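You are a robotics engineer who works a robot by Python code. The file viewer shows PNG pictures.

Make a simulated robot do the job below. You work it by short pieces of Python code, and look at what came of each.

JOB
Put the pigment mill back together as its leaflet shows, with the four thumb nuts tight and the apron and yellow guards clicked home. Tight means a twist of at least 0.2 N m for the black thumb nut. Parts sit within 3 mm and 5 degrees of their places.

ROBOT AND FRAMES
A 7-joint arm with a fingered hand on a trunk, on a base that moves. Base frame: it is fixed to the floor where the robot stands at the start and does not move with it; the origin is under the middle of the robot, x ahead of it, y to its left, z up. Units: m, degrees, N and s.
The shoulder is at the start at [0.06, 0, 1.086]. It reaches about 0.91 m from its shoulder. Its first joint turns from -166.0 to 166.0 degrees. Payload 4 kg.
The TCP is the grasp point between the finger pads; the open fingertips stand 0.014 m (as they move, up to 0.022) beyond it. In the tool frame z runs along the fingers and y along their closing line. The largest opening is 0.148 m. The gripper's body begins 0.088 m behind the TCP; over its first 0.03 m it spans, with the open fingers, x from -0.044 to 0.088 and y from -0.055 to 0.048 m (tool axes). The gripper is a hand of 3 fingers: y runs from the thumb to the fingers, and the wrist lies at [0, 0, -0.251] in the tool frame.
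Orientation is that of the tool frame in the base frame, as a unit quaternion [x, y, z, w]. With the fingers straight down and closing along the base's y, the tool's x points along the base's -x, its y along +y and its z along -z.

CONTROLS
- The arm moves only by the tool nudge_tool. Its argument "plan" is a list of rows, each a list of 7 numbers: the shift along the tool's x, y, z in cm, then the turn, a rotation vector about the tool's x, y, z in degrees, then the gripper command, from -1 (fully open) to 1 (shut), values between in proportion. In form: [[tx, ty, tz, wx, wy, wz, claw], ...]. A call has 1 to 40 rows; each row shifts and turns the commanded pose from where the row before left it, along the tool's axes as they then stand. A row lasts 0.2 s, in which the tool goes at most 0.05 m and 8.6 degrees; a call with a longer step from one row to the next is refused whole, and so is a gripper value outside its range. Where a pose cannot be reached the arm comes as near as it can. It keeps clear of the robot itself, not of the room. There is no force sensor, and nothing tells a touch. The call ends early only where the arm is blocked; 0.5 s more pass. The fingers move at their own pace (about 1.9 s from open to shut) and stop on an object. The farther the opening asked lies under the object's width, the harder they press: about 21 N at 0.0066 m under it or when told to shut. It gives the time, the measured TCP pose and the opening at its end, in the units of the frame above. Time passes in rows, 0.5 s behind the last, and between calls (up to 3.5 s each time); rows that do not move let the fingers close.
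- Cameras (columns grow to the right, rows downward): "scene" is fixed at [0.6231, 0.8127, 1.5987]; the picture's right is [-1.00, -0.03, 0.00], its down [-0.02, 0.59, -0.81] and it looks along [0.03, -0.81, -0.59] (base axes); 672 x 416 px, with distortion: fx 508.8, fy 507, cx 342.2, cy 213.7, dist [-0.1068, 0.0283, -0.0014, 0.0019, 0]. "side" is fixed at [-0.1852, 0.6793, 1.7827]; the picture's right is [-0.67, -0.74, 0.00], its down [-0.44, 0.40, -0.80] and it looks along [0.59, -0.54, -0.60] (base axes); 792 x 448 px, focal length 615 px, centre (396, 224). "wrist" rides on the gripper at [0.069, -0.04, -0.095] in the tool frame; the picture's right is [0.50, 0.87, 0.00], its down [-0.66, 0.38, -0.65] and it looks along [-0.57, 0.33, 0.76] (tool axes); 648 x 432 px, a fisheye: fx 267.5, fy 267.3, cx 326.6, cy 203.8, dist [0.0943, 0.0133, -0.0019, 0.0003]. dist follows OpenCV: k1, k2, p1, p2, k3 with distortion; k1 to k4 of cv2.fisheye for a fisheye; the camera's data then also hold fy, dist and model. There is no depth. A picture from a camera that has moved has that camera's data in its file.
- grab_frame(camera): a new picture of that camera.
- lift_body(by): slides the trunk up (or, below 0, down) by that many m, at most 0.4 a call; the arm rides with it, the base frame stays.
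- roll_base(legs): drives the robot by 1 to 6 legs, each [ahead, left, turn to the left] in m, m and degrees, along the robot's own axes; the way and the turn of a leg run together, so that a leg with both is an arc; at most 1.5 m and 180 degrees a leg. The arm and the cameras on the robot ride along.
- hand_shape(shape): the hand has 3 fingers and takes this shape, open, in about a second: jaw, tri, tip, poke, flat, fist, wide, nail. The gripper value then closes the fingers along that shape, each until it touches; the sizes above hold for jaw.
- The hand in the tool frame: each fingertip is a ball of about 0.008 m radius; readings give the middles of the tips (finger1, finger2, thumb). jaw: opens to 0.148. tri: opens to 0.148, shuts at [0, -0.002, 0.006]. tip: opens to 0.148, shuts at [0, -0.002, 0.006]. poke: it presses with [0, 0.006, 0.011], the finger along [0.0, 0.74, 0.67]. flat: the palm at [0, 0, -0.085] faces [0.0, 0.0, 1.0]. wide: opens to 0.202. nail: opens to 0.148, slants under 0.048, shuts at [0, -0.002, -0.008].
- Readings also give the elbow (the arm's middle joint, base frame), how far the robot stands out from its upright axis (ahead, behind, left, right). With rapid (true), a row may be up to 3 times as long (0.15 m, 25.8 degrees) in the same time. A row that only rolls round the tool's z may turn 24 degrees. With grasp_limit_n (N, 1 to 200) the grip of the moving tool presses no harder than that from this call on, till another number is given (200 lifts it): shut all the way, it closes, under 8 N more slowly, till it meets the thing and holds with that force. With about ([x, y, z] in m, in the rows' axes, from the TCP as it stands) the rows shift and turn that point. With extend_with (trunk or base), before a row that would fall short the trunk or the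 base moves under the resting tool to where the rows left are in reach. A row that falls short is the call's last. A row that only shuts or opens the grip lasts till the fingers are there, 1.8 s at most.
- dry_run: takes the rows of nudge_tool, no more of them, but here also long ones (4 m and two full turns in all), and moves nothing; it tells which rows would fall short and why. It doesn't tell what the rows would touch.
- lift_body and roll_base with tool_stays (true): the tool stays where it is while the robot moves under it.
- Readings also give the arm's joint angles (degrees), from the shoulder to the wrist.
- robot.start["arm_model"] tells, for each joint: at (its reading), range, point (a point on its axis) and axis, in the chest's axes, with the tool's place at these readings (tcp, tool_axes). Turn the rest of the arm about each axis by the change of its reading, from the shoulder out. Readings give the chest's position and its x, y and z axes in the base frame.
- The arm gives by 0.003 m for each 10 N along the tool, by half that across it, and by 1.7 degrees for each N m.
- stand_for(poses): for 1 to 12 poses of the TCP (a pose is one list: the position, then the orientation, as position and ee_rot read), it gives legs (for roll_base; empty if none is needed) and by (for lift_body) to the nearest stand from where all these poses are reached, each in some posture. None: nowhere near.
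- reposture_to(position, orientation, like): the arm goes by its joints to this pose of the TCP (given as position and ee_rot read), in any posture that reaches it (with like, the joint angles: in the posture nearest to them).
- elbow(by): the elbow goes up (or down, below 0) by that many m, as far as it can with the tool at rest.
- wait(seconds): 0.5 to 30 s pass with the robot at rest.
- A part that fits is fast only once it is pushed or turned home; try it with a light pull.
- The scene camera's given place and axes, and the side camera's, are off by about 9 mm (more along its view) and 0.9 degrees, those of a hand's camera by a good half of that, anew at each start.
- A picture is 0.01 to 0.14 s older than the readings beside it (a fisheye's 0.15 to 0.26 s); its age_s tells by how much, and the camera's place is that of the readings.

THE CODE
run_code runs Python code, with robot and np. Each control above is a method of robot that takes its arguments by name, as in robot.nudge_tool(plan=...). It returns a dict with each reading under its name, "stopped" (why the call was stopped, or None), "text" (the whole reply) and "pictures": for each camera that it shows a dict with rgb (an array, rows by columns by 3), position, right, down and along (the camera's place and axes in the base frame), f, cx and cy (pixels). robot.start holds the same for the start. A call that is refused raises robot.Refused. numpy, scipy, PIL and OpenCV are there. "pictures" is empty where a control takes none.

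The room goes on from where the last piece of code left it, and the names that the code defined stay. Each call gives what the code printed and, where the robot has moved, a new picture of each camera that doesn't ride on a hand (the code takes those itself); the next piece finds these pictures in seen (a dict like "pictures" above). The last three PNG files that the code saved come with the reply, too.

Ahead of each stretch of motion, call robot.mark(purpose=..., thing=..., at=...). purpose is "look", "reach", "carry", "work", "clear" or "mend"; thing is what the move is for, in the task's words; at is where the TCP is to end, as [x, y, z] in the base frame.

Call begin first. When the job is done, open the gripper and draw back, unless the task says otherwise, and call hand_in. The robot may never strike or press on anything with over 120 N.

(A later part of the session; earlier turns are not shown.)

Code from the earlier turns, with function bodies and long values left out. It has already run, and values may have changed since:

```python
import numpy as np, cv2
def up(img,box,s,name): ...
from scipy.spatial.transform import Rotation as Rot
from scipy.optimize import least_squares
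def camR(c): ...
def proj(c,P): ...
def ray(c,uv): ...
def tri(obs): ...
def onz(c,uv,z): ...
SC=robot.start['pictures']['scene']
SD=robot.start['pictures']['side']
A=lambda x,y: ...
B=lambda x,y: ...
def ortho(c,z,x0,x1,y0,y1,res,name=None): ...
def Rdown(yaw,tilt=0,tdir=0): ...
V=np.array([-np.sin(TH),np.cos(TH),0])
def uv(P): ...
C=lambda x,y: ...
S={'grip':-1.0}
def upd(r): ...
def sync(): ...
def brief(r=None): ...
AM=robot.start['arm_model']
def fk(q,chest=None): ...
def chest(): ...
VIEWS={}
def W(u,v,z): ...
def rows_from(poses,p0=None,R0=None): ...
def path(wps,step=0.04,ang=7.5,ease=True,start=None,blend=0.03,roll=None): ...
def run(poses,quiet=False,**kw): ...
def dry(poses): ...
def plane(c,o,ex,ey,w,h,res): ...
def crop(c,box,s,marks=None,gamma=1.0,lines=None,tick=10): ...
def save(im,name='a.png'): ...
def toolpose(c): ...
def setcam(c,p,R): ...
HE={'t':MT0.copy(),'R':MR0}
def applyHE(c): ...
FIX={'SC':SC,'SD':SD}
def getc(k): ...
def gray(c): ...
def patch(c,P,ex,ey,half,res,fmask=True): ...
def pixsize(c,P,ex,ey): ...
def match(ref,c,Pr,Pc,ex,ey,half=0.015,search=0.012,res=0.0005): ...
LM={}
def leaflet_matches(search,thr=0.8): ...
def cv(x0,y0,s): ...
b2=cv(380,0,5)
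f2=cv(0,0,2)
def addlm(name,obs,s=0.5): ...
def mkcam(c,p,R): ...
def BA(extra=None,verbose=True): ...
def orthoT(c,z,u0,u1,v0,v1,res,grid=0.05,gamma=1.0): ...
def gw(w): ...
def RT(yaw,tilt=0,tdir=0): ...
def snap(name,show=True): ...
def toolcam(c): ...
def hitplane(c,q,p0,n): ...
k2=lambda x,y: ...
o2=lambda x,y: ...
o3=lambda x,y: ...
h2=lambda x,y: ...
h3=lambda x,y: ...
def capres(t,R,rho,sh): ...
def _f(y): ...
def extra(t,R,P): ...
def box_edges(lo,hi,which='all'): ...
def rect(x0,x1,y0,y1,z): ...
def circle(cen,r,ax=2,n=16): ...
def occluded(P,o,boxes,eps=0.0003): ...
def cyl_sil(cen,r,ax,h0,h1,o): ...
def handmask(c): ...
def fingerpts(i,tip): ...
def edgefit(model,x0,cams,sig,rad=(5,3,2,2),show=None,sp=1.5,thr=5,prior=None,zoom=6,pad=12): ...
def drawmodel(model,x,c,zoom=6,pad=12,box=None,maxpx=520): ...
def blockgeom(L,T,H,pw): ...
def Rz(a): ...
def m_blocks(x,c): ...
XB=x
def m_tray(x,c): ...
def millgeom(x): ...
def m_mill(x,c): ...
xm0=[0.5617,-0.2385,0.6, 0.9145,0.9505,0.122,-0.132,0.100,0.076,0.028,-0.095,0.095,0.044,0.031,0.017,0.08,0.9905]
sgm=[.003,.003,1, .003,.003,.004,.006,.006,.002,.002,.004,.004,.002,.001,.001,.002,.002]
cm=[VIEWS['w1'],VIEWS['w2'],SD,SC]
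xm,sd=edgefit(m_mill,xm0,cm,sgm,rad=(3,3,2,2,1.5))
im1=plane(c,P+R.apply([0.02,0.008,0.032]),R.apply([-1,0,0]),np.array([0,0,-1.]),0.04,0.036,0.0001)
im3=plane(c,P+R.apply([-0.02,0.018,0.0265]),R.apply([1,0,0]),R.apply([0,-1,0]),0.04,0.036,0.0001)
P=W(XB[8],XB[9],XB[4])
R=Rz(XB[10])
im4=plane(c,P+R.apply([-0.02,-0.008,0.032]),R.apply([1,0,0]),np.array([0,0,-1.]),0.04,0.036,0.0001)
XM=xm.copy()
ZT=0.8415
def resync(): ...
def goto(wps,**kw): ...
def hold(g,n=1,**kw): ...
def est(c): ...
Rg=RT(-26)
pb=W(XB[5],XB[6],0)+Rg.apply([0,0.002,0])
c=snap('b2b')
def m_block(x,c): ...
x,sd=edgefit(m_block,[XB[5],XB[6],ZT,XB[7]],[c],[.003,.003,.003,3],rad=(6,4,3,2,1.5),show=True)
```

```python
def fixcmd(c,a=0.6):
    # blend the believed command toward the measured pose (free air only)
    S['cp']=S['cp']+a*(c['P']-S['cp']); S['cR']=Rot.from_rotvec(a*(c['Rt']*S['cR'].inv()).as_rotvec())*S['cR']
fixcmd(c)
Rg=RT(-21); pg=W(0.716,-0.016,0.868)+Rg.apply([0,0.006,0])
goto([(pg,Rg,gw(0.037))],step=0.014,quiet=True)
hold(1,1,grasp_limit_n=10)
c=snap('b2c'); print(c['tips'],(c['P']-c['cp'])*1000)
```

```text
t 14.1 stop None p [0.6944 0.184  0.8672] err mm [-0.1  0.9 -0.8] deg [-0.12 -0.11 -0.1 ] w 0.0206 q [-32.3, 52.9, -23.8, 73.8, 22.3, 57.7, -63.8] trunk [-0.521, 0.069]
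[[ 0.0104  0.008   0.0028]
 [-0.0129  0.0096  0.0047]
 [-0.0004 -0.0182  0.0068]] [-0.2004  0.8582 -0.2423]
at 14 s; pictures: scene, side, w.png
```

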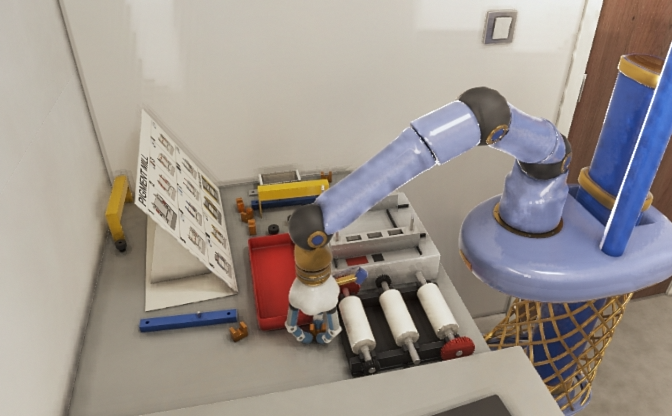

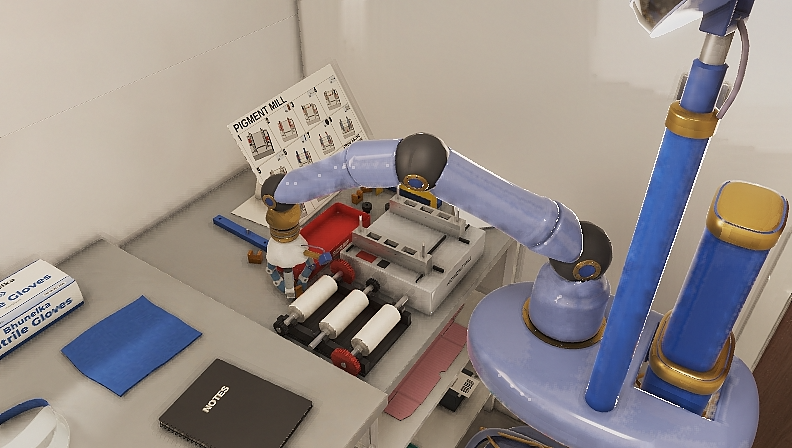

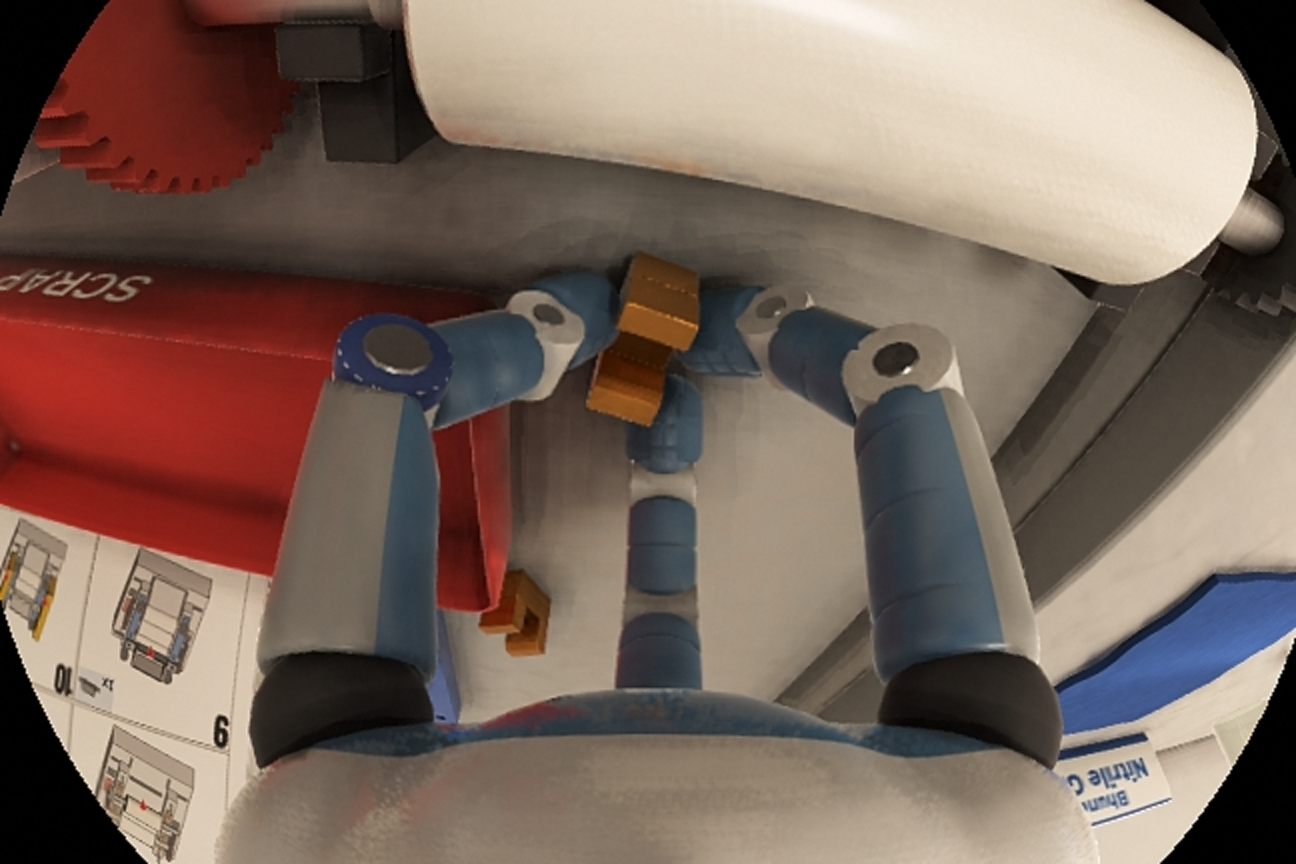

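```python
def M(a,b,z): return W(XM[0],XM[1],0)+Rz(XM[2]).apply([a,b,0])+np.array([0,0,z])
def toM(P): P=np.array(P); return Rz(XM[2]).inv().apply(P-W(XM[0],XM[1],0))
FLIP=Rot.from_quat([0,1,0,0])
BG=blockgeom(0.030,0.016,0.0263,0.0068)
def m_held(geom,piv=np.zeros(3),R0=FLIP):
    def f(x,c):
        Rl_=Rot.from_rotvec(x[3:6],degrees=True)*R0; g=geom
        Rw=c['Rt']*Rl_; pw=c['P']+c['Rt'].apply(x[:3])-Rw.apply(piv)
        if callable(geom): g=geom(Rw.inv().apply(c['position']-pw))
        return [(g[0],g[1],pw,Rw)]
    return f
mb=m_held(BG,np.array([0,0,0.02]))
c=VIEWS['b2c']; xh,sd=edgefit(mb,[0,-0.006,0.0055,0,0,0],[c],[.003,.003,.003,4,4,4],rad=(8,6,4,3,2,1.5)); print(xh,sd,edgefit.q)
im0=drawmodel(mb,xh,c)
robot.mark(purpose='carry',thing='bearing block',at=list(M(0.045,0.075,0.966)))
Rp=RT(XM[2]); pp=M(0.045,0.075,0)+Rp.apply([0,0.006,0])
goto([(S['cp']+[0,0,0.06],Rg,1),(W(0.68,-0.05,1.02),RT(-12),1),(pp+[0,0,1.02],Rp,1),(pp+[0,0,0.988],Rp,1)],step=0.035)
c=snap('b2d'); print(c['tips'],(c['P']-c['cp'])*1000)
xh,sd=edgefit(mb,xh,[c],[.003,.003,.003,4,4,4],rad=(6,4,3,2,1.5)); print(xh,sd,edgefit.q)
def m_millp(x,c):   # the mill with a free pose: u,v,yaw,dz,rx,ry
    (E,Bx,p,R),=m_mill(np.r_[x[:3],XM[3:]],c); piv=np.array([0,0,0.95]); R2=R*Rot.from_rotvec([x[4],x[5],0],degrees=True)
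    return [(E,Bx,p+R.apply(piv)-R2.apply(piv)+[0,0,x[3]],R2)]
xx_,sd=edgefit(m_millp,[*XM[:3],0,0,0],[c],[.003,.003,.5,.003,.2,.2],rad=(8,6,4,3,2,1.5)); print(xx_,sd,edgefit.q)
save([im0,drawmodel(mb,xh,c)],'a.png'); save(drawmodel(m_millp,xx_,c,2,box=(0,0,648,330),maxpx=1300),'w.png')
```

```text
[  0.0028  -0.0061   0.0025  -5.4458  -0.0591 -11.7947] [0.0002 0.0001 0.0003 0.432  0.2233 0.3314] (132, 0.1561332766375475)
t 16.8 stop None p [0.6278 0.0115 0.9873] err mm [ 0.3  0.9 -0.7] deg [ 0.45  0.06 -0.17] w 0.0189 q [-25.8, 20.8, -26.4, 105.6, 11.5, 56.2, -94.7] trunk [-0.521, 0.069]
[[ 0.0165  0.0071  0.0058]
 [-0.0129  0.0028  0.0024]
 [ 0.     -0.0152  0.0051]] [-0.3793  0.7988 -0.4475]
[  0.0005  -0.0057   0.0032  -1.0376   1.0528 -15.3717] [0.0005 0.0002 0.0009 0.8361 0.5471 0.5746] (72, 0.36961421142716233)
[ 0.5603 -0.2386 -0.4721  0.0017 -0.1654  0.0837] [0.     0.     0.0251 0.0001 0.0508 0.0674] (615, 0.2033755958306868)
at 17 s; pictures: scene, side, a.png, w.png
```

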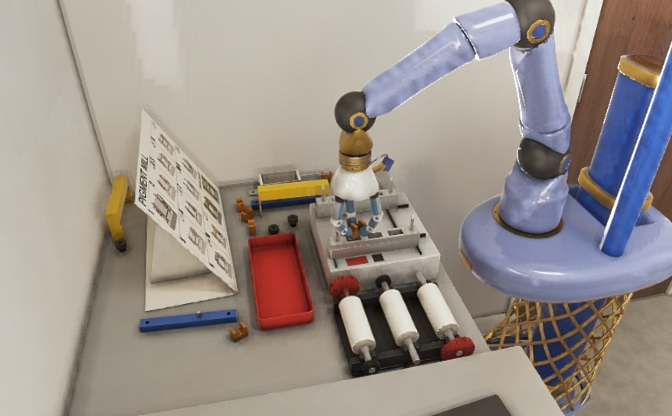

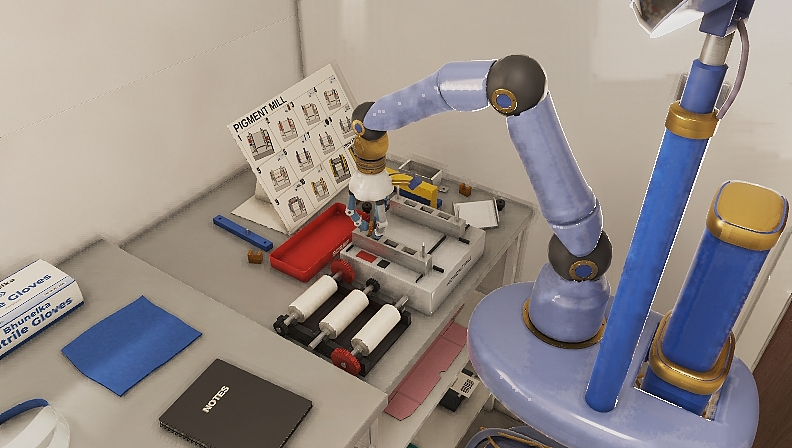

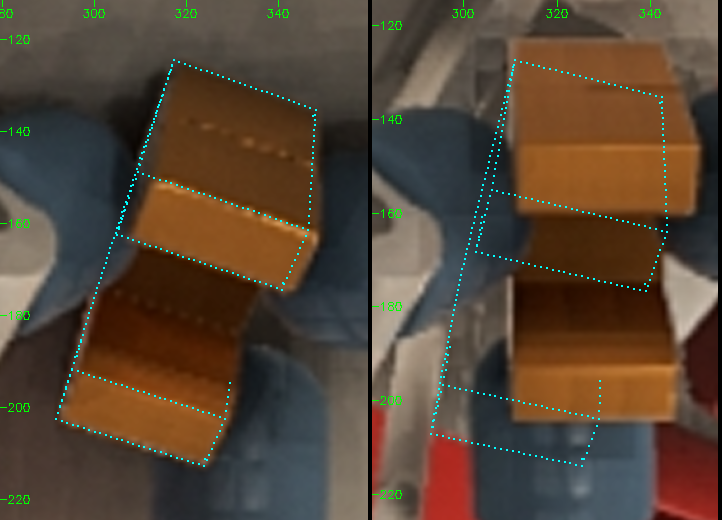

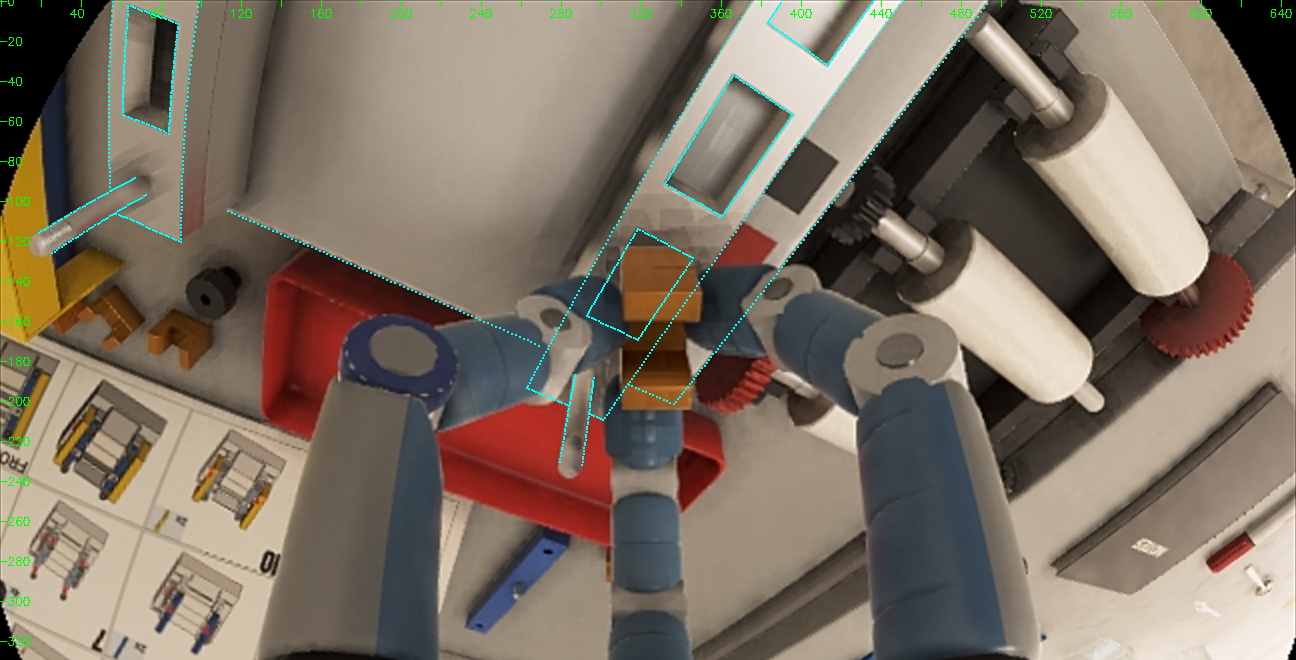

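```python
def pnp(model_pts,pix,c,x0,piv,sig=(.01,.01,.01,20,20,30),R0=FLIP):
    cT=toolcam(c); mp=np.array(model_pts)-piv
    f=lambda x:np.r_[(proj(cT,(Rot.from_rotvec(x[3:],degrees=True)*R0).apply(mp)+x[:3])-np.array(pix)).ravel(),(x-x0)/np.array(sig)]
    so=least_squares(f,x0,x_scale=[.001]*3+[1]*3); return so.x,np.abs(so.fun[:-6]).max()
def orange(c):
    im=c['rgb'].astype(np.float32); r_,g_,b_=im[...,0],im[...,1],im[...,2]
    return ((r_>1.25*g_)&(g_>1.3*b_)&(r_<2.6*g_)&(r_>25)).astype(np.float32)
def blocksil(x,cT):
    Rl_=Rot.from_rotvec(x[3:6],degrees=True)*FLIP; m=np.zeros((432*2,648*2),np.uint8)
    for lo,hi in BG[1]:
        P=np.array([[(lo,hi)[i][0],(lo,hi)[j][1],(lo,hi)[k][2]] for i in(0,1) for j in(0,1) for k in(0,1)])-[0,0,0.02]
        q=(proj(cT,Rl_.apply(P)+x[:3])+0.25)*2; cv2.fillConvexPoly(m,cv2.convexHull((q*16).astype(np.int32)),1,cv2.LINE_8,4)
    return m[::2,::2].astype(np.float32)
def fit_held_block(c,yaws=(-30,-15,0,15,30),x0=None,box=(260,90,400,250)):
    from scipy.optimize import minimize
    om=np.zeros((432,648),np.float32); om[box[1]:box[3],box[0]:box[2]]=orange(c)[box[1]:box[3],box[0]:box[2]]; cT=toolcam(c); best=[]
    sc=np.array([.002,.002,.002,5,5,8])
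    for xs in ([np.array([0.002,-0.003,0.004,0,0,y]) for y in yaws] if x0 is None else [np.array(x0,float)]):
        def f(y):
            x=xs+y*sc; s=blocksil(x,cT); return 1-(s*om).sum()/np.maximum(s,om).sum()+0.002*(y[3]**2+y[4]**2+y[2]**2)
        so=minimize(f,np.zeros(6),method='Nelder-Mead',options=dict(initial_simplex=np.vstack([np.zeros(6),np.eye(6)]),maxfev=250)); x=xs+so.x*sc
        x,sd=edgefit(mb,x,[c],[.003,.003,.003,6,6,6],rad=(4,3,2,1.5,1.5)); best.append((edgefit.q[0]*(1-edgefit.q[1]),so.fun,x,sd,edgefit.q))
    best.sort(key=lambda b:-b[0]); b=best[0]; print('held',b[2][:3]*1000,b[2][3:],'sd',b[3][:3]*1000,b[3][3:],b[4],'iou',1-b[1])
    return b[2]
c=VIEWS['b2d']; xh=fit_held_block(c,yaws=(-35,-25)); x1=fit_held_block(VIEWS['b2c'],yaws=(-15,-5))
save([drawmodel(mb,x1,VIEWS['b2c']),drawmodel(mb,xh,c)],'a.png')
r=robot.grab_frame(camera='wrist'); c2=r['pictures']['wrist']
a=gray(c)[115:215,300:360]; b=gray(c2)[115:215,300:360]; Mx=np.eye(2,3,dtype=np.float32); print(cv2.findTransformECC(a,b,Mx,cv2.MOTION_EUCLIDEAN))
```

```text
held [ 7.6047 -4.1249  2.6388] [  2.715   -4.4683 -28.8198] sd [0.2029 0.1299 0.4164] [0.3568 0.2428 0.3457] (117, 0.11130282632187945) iou 0.8583525347229513
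held [ 2.9619 -5.5033  2.3915] [-2.7111 -0.1982 -9.4451] sd [0.1722 0.1108 0.305 ] [0.367  0.2236 0.3032] (136, 0.1561388664916462) iou 0.8685918130203024
(0.9999149435787701, array([[ 1.    , -0.0002,  0.0079],
       [ 0.0002,  1.    , -0.0047]], dtype=float32))
at 17 s; pictures: a.png
```

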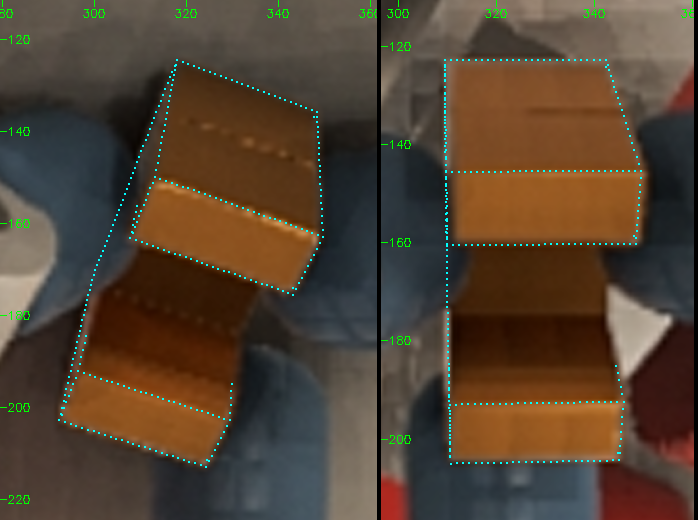

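```python
XM=np.array([0.5608,-0.2388,-0.5,0.912,0.9503,0.125,-0.132,0.1054,0.075,0.028,-0.095,0.095,0.045,0.031,0.0171,0.08,0.9905])
ZC=XM[4]
def tool_for(xh,pw,Rw,piv,R0=FLIP):
    Rl_=Rot.from_rotvec(xh[3:6],degrees=True)*R0; Rt=Rw*Rl_.inv()
    return pw+Rw.apply(piv)-Rt.apply(xh[:3]),Rt
def held_world(xh,c,piv,R0=FLIP):
    Rw=c['Rt']*Rot.from_rotvec(xh[3:6],degrees=True)*R0
    return c['P']+c['Rt'].apply(xh[:3])-Rw.apply(piv),Rw
def fit_mill(c,model=None,rad=(7,5,3,2,1.5)):
    x,sd=edgefit(model or m_millp,[*XM[:3],0,0,0],[c],[.002,.002,.3,.002,.15,.15],rad=rad); print('mill',(x[:2]-XM[:2])*1000,x[2]-XM[2],x[3]*1000,x[4:],edgefit.q)
    R=Rz(x[2])*Rot.from_rotvec([x[4],x[5],0],degrees=True); piv=np.array([0,0,0.95])
    c['mill']=(W(x[0],x[1],0)+piv+[0,0,x[3]]-R.apply(piv),R); c['xm']=x; return c['mill']
def rel_cmd(c,pt,Rt):
    # command that moves the tool from its pose in picture c to (pt,Rt)
    return c['cp']+(pt-c['P']),Rt*c['Rt'].inv()*c['cR']
def report(c,xh,piv,loc,Rloc=Rot.identity(),R0=FLIP):
    p,R=held_world(xh,c,piv,R0); mp,mR=c['mill']; d=mR.inv().apply(p-mp)-loc
    print('part vs seat mm',np.round(d*1000,2),'deg',np.round((mR.inv()*R*Rloc.inv()).as_rotvec(degrees=True),2)); return d
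PB=np.array([0,0,0.02])
c=VIEWS['b2d']; mp,mR=fit_mill(c); loc=np.array([-0.045,0.075,ZC])
pt,Rt=rel_cmd(c,*tool_for(xh,mp+mR.apply(loc+[0,0,0.004]),mR,PB))
robot.mark(purpose='carry',thing='bearing block',at=list(pt-[0,0,0.014]))
goto([(pt+[0,0,0.008],Rt,1),(pt,Rt,1)],step=0.03,blend=0.012)
c=snap('b2e',False); print(c['tips']); xh=fit_held_block(c,x0=xh); fit_mill(c); report(c,xh,PB,loc)
both=lambda x,c:m_millp(c['xm'],c)+mb(x,c)
save([drawmodel(both,xh,c,6,box=(270,85,390,225),maxpx=800),crop(c,(270,85,390,225),5.7)],'a.png')
```

```text
mill [-0.5042  0.3143] 0.009464342297736128 1.3113108686183 [-0.175   0.0368] (609, 0.21618222499636408)
t 18.5 stop None p [ 0.5492 -0.0177  0.9782] err mm [-0.5 -0.7  0.3] deg [ 0.12 -0.13 -0.26] w 0.018 q [-30.1, 11.6, -30.9, 120.6, 11.4, 53.7, -68.2] trunk [-0.521, 0.069]
[[ 0.0165  0.0071  0.0058]
 [-0.0119  0.005   0.0044]
 [ 0.0004 -0.0136  0.005 ]]
held [ 8.5169 -2.2836  3.7247] [  7.5146  -3.3617 -33.7165] sd [0.1905 0.1428 0.4114] [0.3759 0.2804 0.3488] (117, 0.23199113236442886) iou 0.9243744028185334
mill [-2.6546  0.7824] -0.17859818768146807 2.605707305522845 [-0.3636  0.0934] (590, 0.17108732048534198)
part vs seat mm [ 0.13 -0.7   2.94] deg [-4.23  2.14  5.31]
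at 18 s; pictures: scene, side, a.png
```

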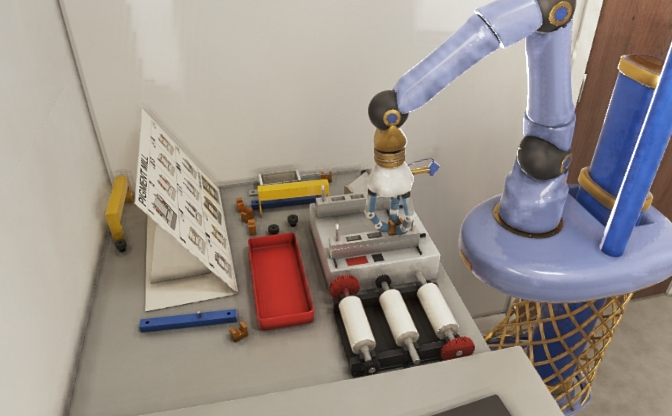

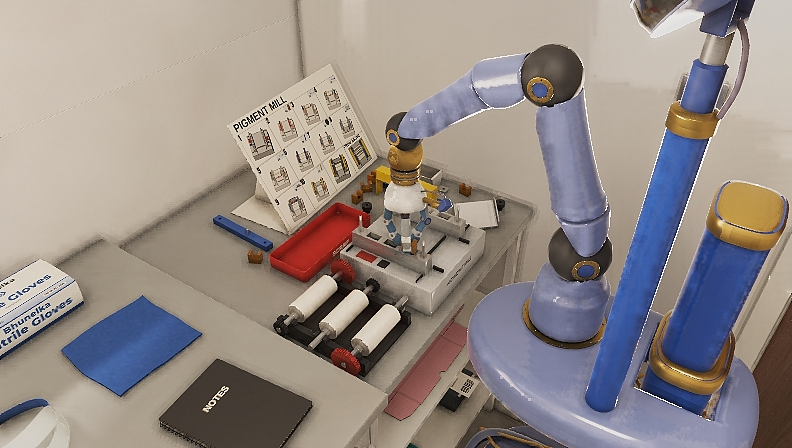

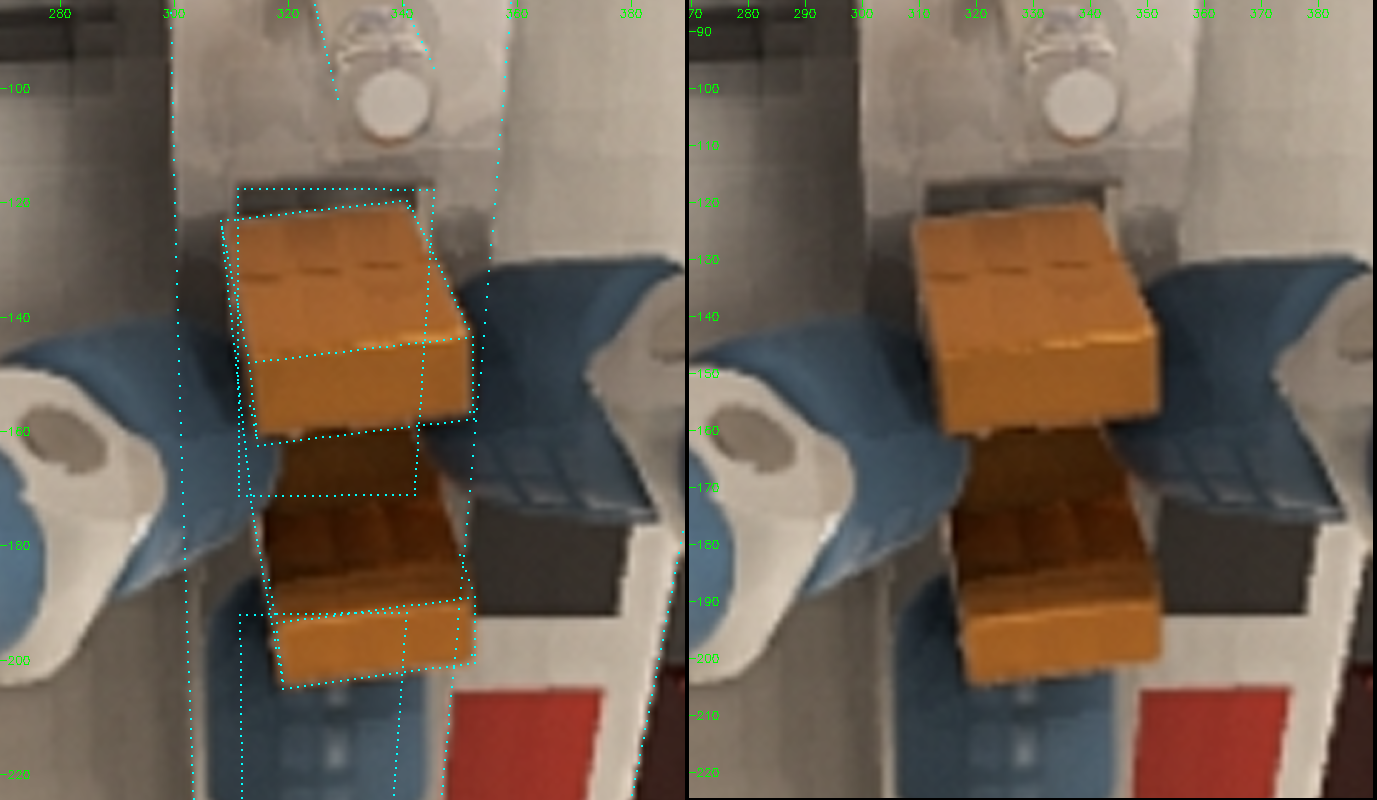

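```python
def perturb(c,he,d,p,R):
    # express a camera error as a move of the model
    Rt=Rot.from_rotvec(d[3:],degrees=True)*c['Rt']; Rc=Rt*Rot.from_rotvec(he[3:],degrees=True)*HE['R']; pc=c['P']+d[:3]+Rt.apply(HE['t']+he[:3])
    T=c['Rt']*HE['R']*Rc.inv(); return c['position']+T.apply(p-pc),T*R
def joint_mill(keys):
    cams=[VIEWS[k] for k in keys]
    for i,c in enumerate(cams): c['ji']=i
    def model(x,c):
        (E,Bx,p,R),=m_mill(x[:17],c); i=c['ji']
        E=E+rect(x[17],x[18],0.1,0.12,x[3])[:0]
        p,R=perturb(c,x[19:25],x[25+6*i:31+6*i],p,R); return [(E,Bx,p,R)]
    x0=np.r_[XM,0,0,np.zeros(6+6*len(cams))]
    sg=np.r_[.003,.003,.5,.003,.003,.002,.003,.003,.001,.001,.002,.002,.001,.001,.001,.001,0,0,0,[.001,.0008,.0013,.08,.08,.06],[.0005,.0005,.0005,.08,.08,.08]*len(cams)]
    x,sd=edgefit(model,x0,cams,sg,rad=(5,4,3,2,1.5)); print(x[:17]); print(np.round(sd[:17]*1000,2)); print('he',x[19:22]*1000,x[22:25],sd[19:22]*1000,edgefit.q)
    for i,k in enumerate(keys): print(k,x[25+6*i:28+6*i]*1000,x[28+6*i:31+6*i])
    return x
# keep the held block out of the mill's edges
for k in ['b2d','b2e']:
    c=VIEWS[k]; c['hm']=handmask(c)&~(cv2.dilate(orange(c),np.ones((7,7)))>0)
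xj=joint_mill(['w1','w2','b2d','b2e'])
for k in ['b2d','b2e']: VIEWS[k].pop('hm')
```

```text
[ 0.5605 -0.2377 -0.5195  0.9136  0.9516  0.1246 -0.1318  0.1048  0.0753  0.0281 -0.0952  0.0952  0.0451  0.0314  0.0173  0.0803  0.9905]
[ 0.78  0.7  61.99  1.17  1.14  0.19  0.23  0.25  0.11  0.07  0.16  0.18  0.09  0.09  0.06  0.13  0.  ]
he [-0.5254  0.6348 -0.4486] [-0.1307  0.085  -0.0513] [0.745  0.6576 1.0882] (2051, 0.13325488531760937)
w1 [-0.1268 -0.0076  0.4588] [0.015  0.0159 0.0228]
w2 [-0.7972  0.0162  0.7437] [0.0542 0.1468 0.0616]
b2d [-0.1644 -0.0876  0.1794] [ 0.0156  0.006  -0.0881]
b2e [ 1.1028  0.0549 -1.4596] [ 0.0266 -0.0826  0.093 ]
at 18 s; pictures: none, as the robot has not moved
```

```python
XM=xj[:17].copy(); XM[16]=XM[4]+0.040; ZC=XM[4]
HE['t']=HE['t']+xj[19:22]; HE['R']=Rot.from_rotvec(xj[22:25],degrees=True)*HE['R']
for c in VIEWS.values(): applyHE(c)
def look_block(name,xh,loc,Rloc=Rot.identity(),fresh=True,show=True):
    c=snap(name,False) if fresh else VIEWS[name]; c.pop('hm',None)
    xh=fit_held_block(c,x0=xh); hm=handmask(c); c['hm']=hm&~(cv2.dilate(orange(c),np.ones((5,5)))>0); fit_mill(c); c['hm']=hm
    d=report(c,xh,PB,loc,Rloc); print('tips',np.round(c['tips']*1000,1).tolist())
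    if show: save(drawmodel(both,xh,c,4.5,box=(265,95,390,225),maxpx=600),'a.png')
    return c,xh,d
loc=np.array([-XM[12],XM[8],ZC])
c,xh,d=look_block('b2e',xh,loc,fresh=False,show=False); mp,mR=c['mill']
pt,Rt=rel_cmd(c,*tool_for(xh,mp+mR.apply(loc+[0,0,0.0012]),mR,PB))
goto([(pt,Rt,1)],step=0.01,ang=4)
c,xh,d=look_block('b2f',xh,loc)
```

```text
held [ 8.1667 -1.35    3.3192] [  7.3858  -3.3367 -33.8015] sd [0.1906 0.1428 0.4038] [0.3874 0.2937 0.3595] (115, 0.23452782840581543) iou 0.9221903799264654
mill [-1.2506  0.184 ] -0.08761847738340223 1.4632328126275083 [0.0418 0.1186] (478, 0.14751433450377663)
part vs seat mm [ 0.04 -0.79  2.67] deg [-4.5   2.13  5.31]
tips [[16.5, 7.1, 5.8], [-11.9, 5.0, 4.4], [0.4, -13.6, 5.0]]
t 19.6 stop None p [ 0.5489 -0.0185  0.9769] err mm [-0.2  0.4  0.3] deg [ 0.27  0.11 -0.05] w 0.0186 q [-27.1, 10.1, -31.4, 123.0, 17.1, 51.5, -70.6] trunk [-0.521, 0.069]
held [ 8.211  -0.8948  3.331 ] [  6.2395  -3.1557 -34.8273] sd [0.2175 0.1613 0.4879] [0.3999 0.3082 0.3536] (117, 0.22588450116600886) iou 0.9137108089206774
mill [-0.1972  0.2439] -0.3078308281338932 1.503285743612461 [0.2553 0.1202] (451, 0.1496277647712881)
part vs seat mm [-0.08  0.08  0.39] deg [1.15 0.03 1.41]
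tips [[16.1, 7.6, 6.2], [-11.3, 6.7, 4.2], [-0.5, -13.4, 3.8]]
at 20 s; pictures: scene, side, a.png
```

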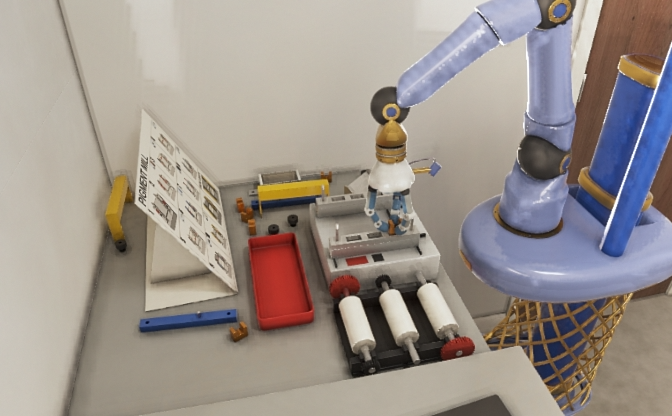

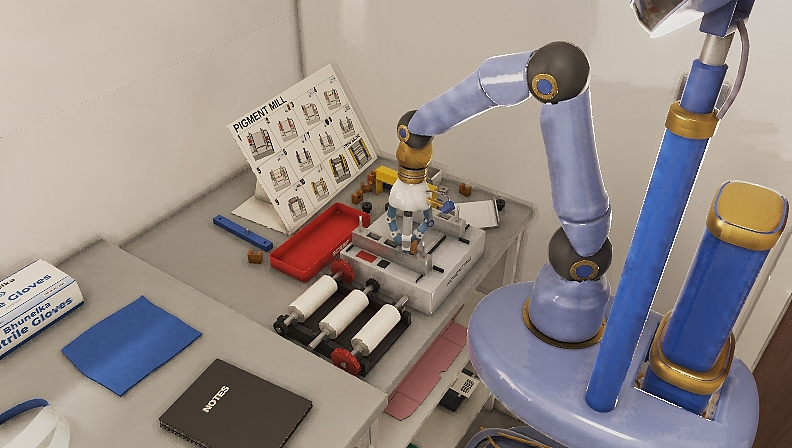

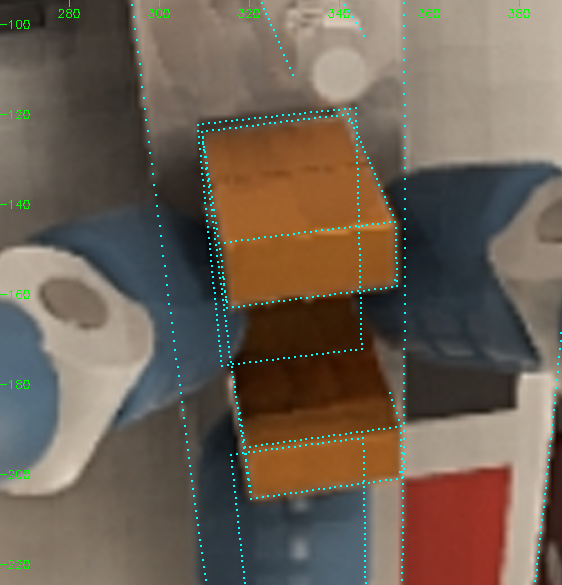

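```python
mp,mR=c['mill']
pt,Rt=rel_cmd(c,*tool_for(xh,mp+mR.apply(loc+[0,0,0.0]),mR,PB))
run([(pt+[0,0,-0.0005],Rt,1),(pt+[0,0,-0.003],Rt,1),(pt+[0,0,-0.006],Rt,1),(pt+[0,0,-0.008],Rt,1)])
c,xh,d=look_block('b2g',xh,loc)
```

```text
t 20.9 stop None p [ 0.5495 -0.0185  0.9713] err mm [0.5 0.3 3. ] deg [-0.26 -0.04  0.12] w 0.0203 q [-31.1, 10.9, -34.5, 123.7, 16.7, 50.0, -68.5] trunk [-0.521, 0.069]
held [ 8.2334 -1.1094  1.0507] [  4.0305  -4.0529 -33.0862] sd [0.2577 0.1891 0.5853] [0.3867 0.364  0.3034] (111, 0.2310976408220976) iou 0.9073618161724506
mill [1.2758 0.0041] 0.052427247488671336 1.001908538618844 [-0.0778  0.1493] (513, 0.1590665748657312)
part vs seat mm [-0.07 -0.03 -2.08] deg [ 1.61 -1.54 -2.05]
tips [[14.7, 8.9, 4.8], [-10.9, 9.2, 4.1], [-0.5, -13.4, 3.8]]
at 21 s; pictures: scene, side, a.png
```

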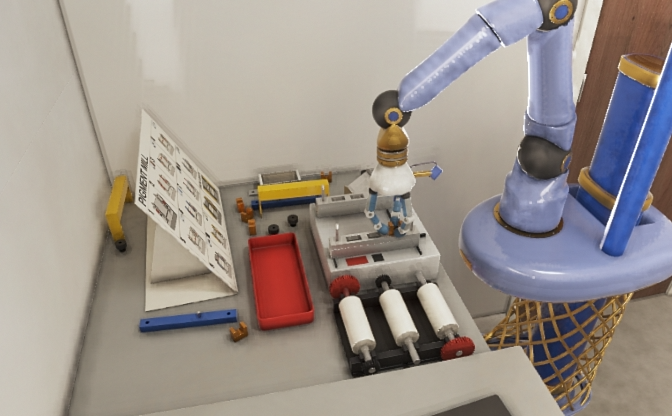

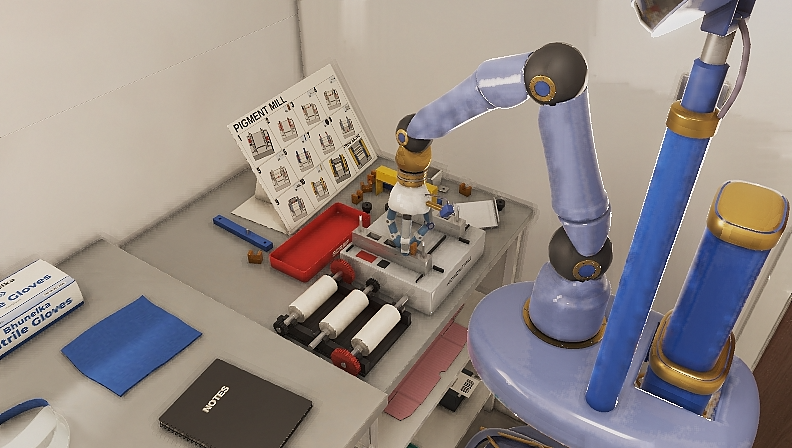

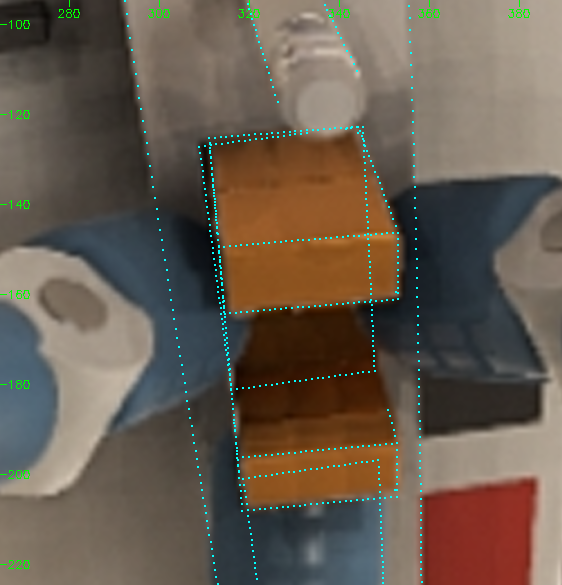

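```python
save([crop(VIEWS[k],(298,108,362,168),11,gamma=0.75) for k in ['b2f','b2g']],'a.png')
save([crop(seen['scene'],(380,200,420,245),12,gamma=0.8),crop(seen['side'],(392,228,437,268),13,gamma=0.8)],'b.png')
```

```text
at 21 s; pictures: a.png, b.png
```

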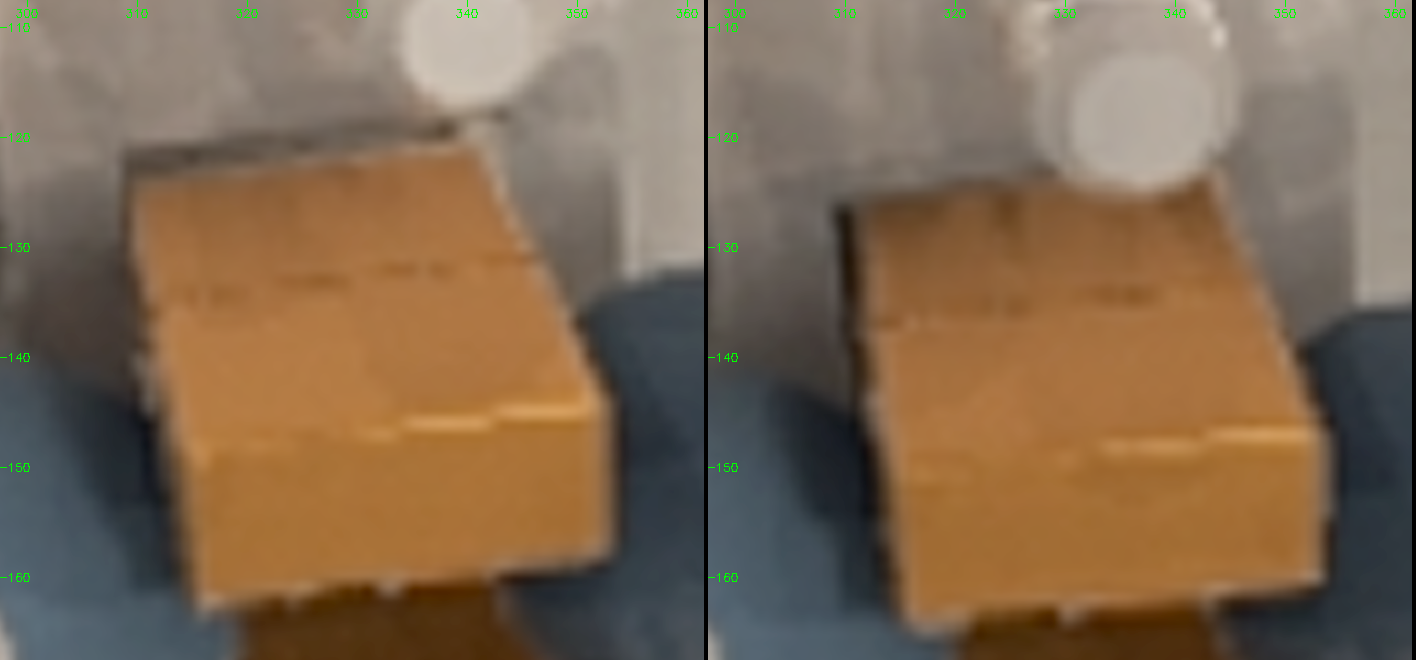

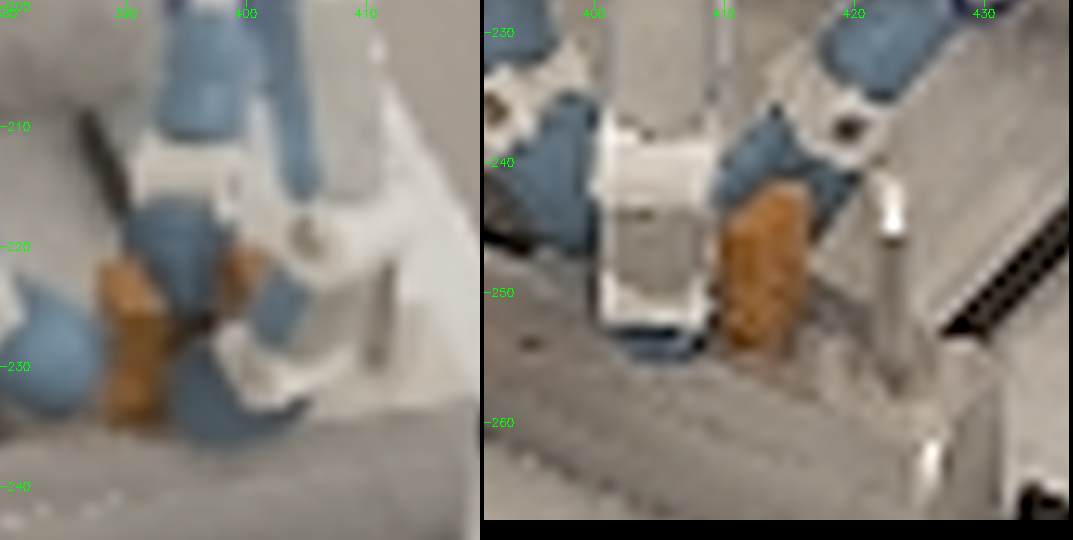

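```python
p0,R0_=S['cp'].copy(),S['cR']; ea,eb=mR.apply([1,0,0]),mR.apply([0,1,0]); ez=np.array([0,0,1.])
R1=Rot.from_euler('z',1.2,degrees=True)*R0_
run([(p0+0.003*ez,R0_,1),(p0+0.0048*ez+0.0003*ea,R0_,1),(p0+0.0048*ez+0.001*ea-0.0003*eb,R1,1),(p0+0.003*ez+0.0012*ea-0.0003*eb,R1,1),(p0+0.001*ez+0.0012*ea-0.0003*eb,R1,1),(p0-0.001*ez+0.001*ea-0.0003*eb,R1,1)])
c,xh,d=look_block('b2h',xh,loc,show=False)
save(crop(c,(285,100,375,220),6,gamma=0.75),'a.png')
```

```text
t 22.6 stop None p [ 0.5501 -0.0197  0.9712] err mm [ 0.1 -0.9  3.9] deg [ 0.16  0.19 -0.16] w 0.0199 q [-30.4, 11.2, -34.2, 123.4, 17.2, 50.3, -70.0] trunk [-0.521, 0.069]
held [ 8.001  -1.3928  1.6936] [  4.5252  -1.4487 -32.5457] sd [0.2605 0.1898 0.6002] [0.3497 0.3219 0.3036] (113, 0.2066138338292404) iou 0.9117804346724201
mill [ 0.3798 -0.1195] -0.02675020716355847 0.2948260796173682 [-0.0185  0.1681] (499, 0.1574219940582262)
part vs seat mm [-0.41 -0.08 -2.28] deg [ 2.22  1.15 -1.45]
tips [[14.4, 8.9, 5.1], [-11.4, 7.6, 4.0], [0.0, -14.5, 4.1]]
at 23 s; pictures: scene, side, a.png
```

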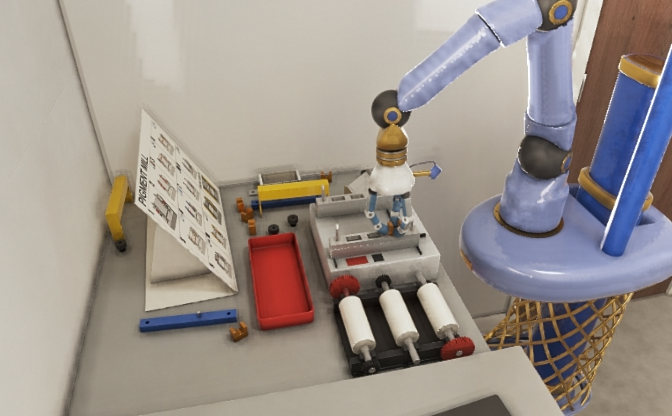

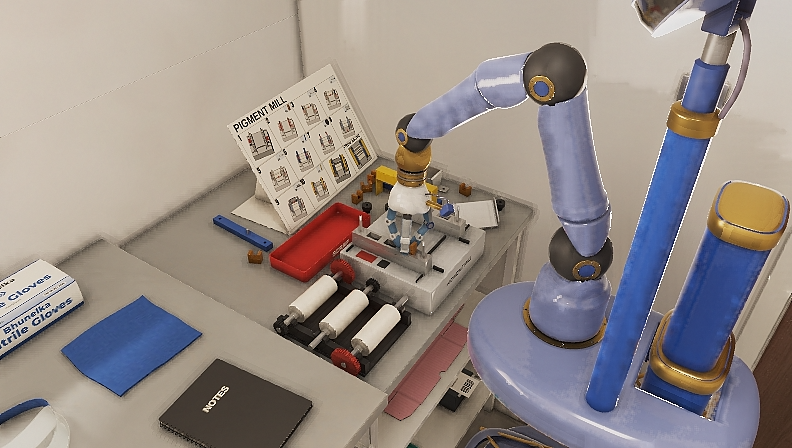

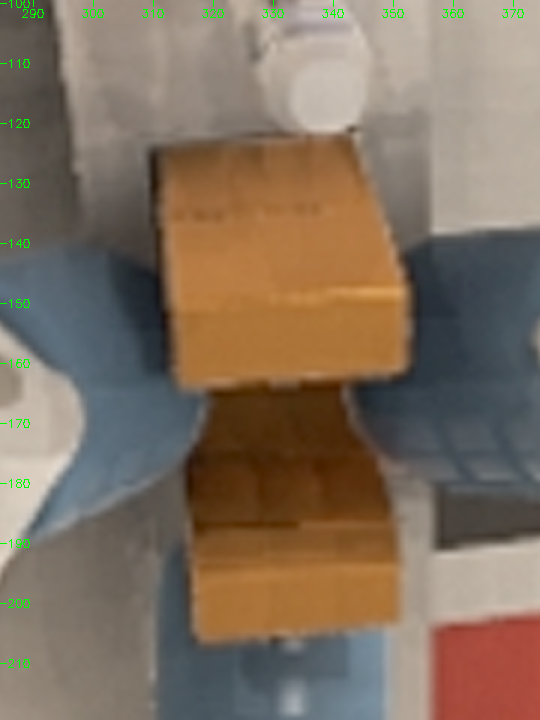

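```python
def fixedcam(k,pic):
    d={a:b for a,b in FIX[k].items() if a not in('g','fl','rgb')}; d['rgb']=pic['rgb']; return d
def fixed_now(): return fixedcam('SC',robot.grab_frame(camera='scene')['pictures']['scene']),fixedcam('SD',robot.grab_frame(camera='side')['pictures']['side'])
def ball(cam,P,r_):
    d=P-cam['position']; d/=np.linalg.norm(d); e1=np.cross(d,[0,0,1]); e1/=np.linalg.norm(e1); e2=np.cross(d,e1); a=np.linspace(0,2*np.pi,25)
    return proj(cam,P+r_*(np.outer(np.cos(a),e1)+np.outer(np.sin(a),e2)))
sc,sd_=fixed_now(); T=c['P']+c['Rt'].apply(c['tips']); print(toM(T))
ims=[]
for cam,bx in [(sc,(372,200,425,245)),(sd_,(385,225,438,270))]:
    E=millgeom(XM[3:])[0]; L=[proj(cam,[M(*a),M(*b)]) for a,b in E[20:24]]+[ball(cam,t,0.008) for t in T]
    pb,Rb=held_world(xh,c,PB); L+=[proj(cam,pb+Rb.apply([a,b])) for a,b in BG[0][:8]]
    ims.append(crop(cam,bx,13,lines=L,gamma=0.8))
save(ims,'a.png')
```

```text
[[-0.0443  0.0868  0.9677]
 [-0.0236  0.0712  0.9665]
 [-0.0455  0.0594  0.9654]]
at 23 s; pictures: a.png
```

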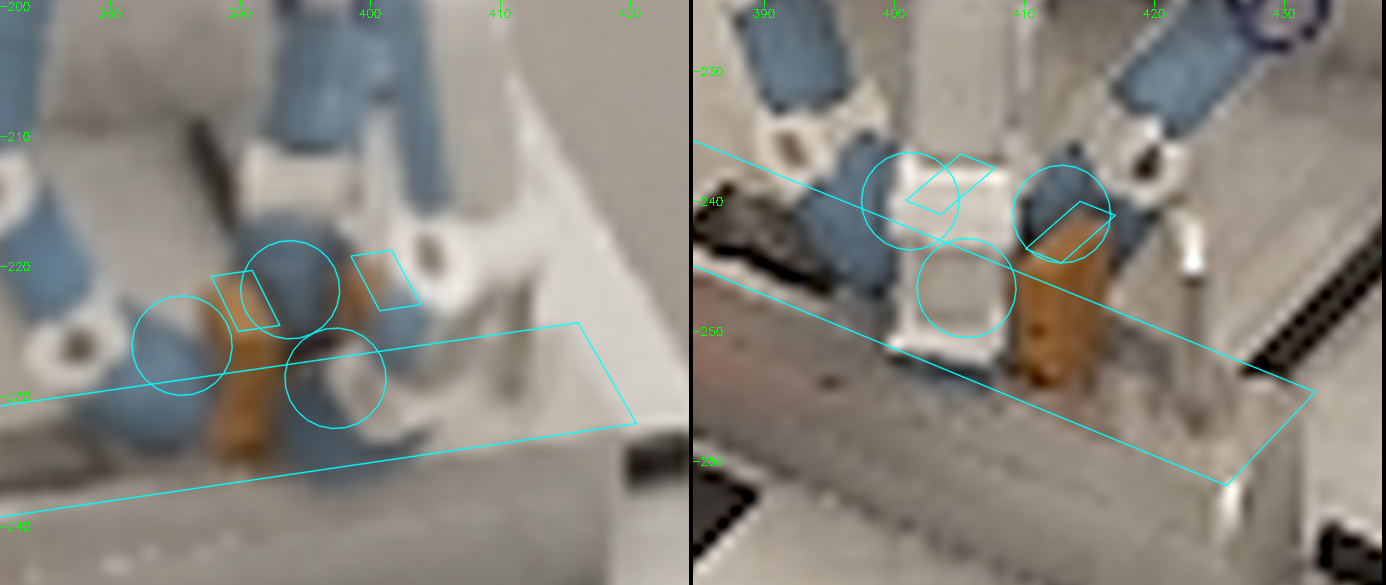

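```python
def fkw(q,ch):
    T=np.eye(4); out=[]
    for i in range(7):
        a=np.array(AM['axis'][i]); a=a/np.linalg.norm(a); p=np.array(AM['point'][i])
        out.append((ch[1]@(T[:3,:3]@p+T[:3,3])+ch[0],ch[1]@T[:3,:3]@a))
        R=Rot.from_rotvec(a*np.radians(q[i]-AM['at'][i])).as_matrix(); Ti=np.eye(4); Ti[:3,:3]=R; Ti[:3,3]=p-R@p; T=T@Ti
    return out
def hub(cam,q0,r_=7):
    x0,y0=int(q0[0]),int(q0[1]); im=cam['rgb'][max(y0-r_-4,0):y0+r_+5,x0-r_-4:x0+r_+5].astype(float); oy=max(y0-r_-4,0)
    b=np.clip((im[...,2]-im[...,0]-15)/25,0,1); n,lab=cv2.connectedComponents((b>0.2).astype(np.uint8)); k=lab[y0-oy,r_+4]
    if k==0: return None
    b=b*cv2.dilate((lab==k).astype(np.uint8),np.ones((3,3))); Y,X=np.mgrid[:b.shape[0],:b.shape[1]]
    return np.array([(X*b).sum()/b.sum()+x0-r_-4,(Y*b).sum()/b.sum()+oy])
J=fkw(S['r']['joint angles'],chest()); print(S['r']['elbow'],J[3][0])
for j,qa,qb in [(1,(564,160),(589,269)),(3,(561,12),(543,87)),(5,(392,114),(402,132))]:
    a_,b_=hub(sc,qa),hub(sd_,qb); print(j,a_,b_)
    if a_ is None or b_ is None: continue
    P,e=tri([(sc,a_),(sd_,b_)]); d_=P-J[j][0]; t_=d_@J[j][1]; print('  off axis mm',(d_-t_*J[j][1])*1000,'along',t_,e,J[j][1])
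T0=np.array(robot.start['position'])+Rot.from_quat(robot.start['ee_rot']).apply(robot.start['fingertips'])
save([crop(SC,(475,62,575,115),7,lines=[ball(SC,t,0.008) for t in T0]),crop(SD,(520,145,620,210),7,lines=[ball(SD,t,0.008) for t in T0])],'a.png')
```

```text
[0.3029, -0.08, 1.4088] [ 0.3014 -0.0828  1.412 ]
1 None [586.2159 270.493 ]
3 [560.4753  11.9125] [540.9436  88.3748]
  off axis mm [-1.7113 -1.3386 -8.5562] along 0.04807826397773713 [[0.1, 0.4], [0.0, -0.4]] [-0.2131  0.9709 -0.1093]
5 [392.0483 115.694 ] None
at 23 s; pictures: a.png
```

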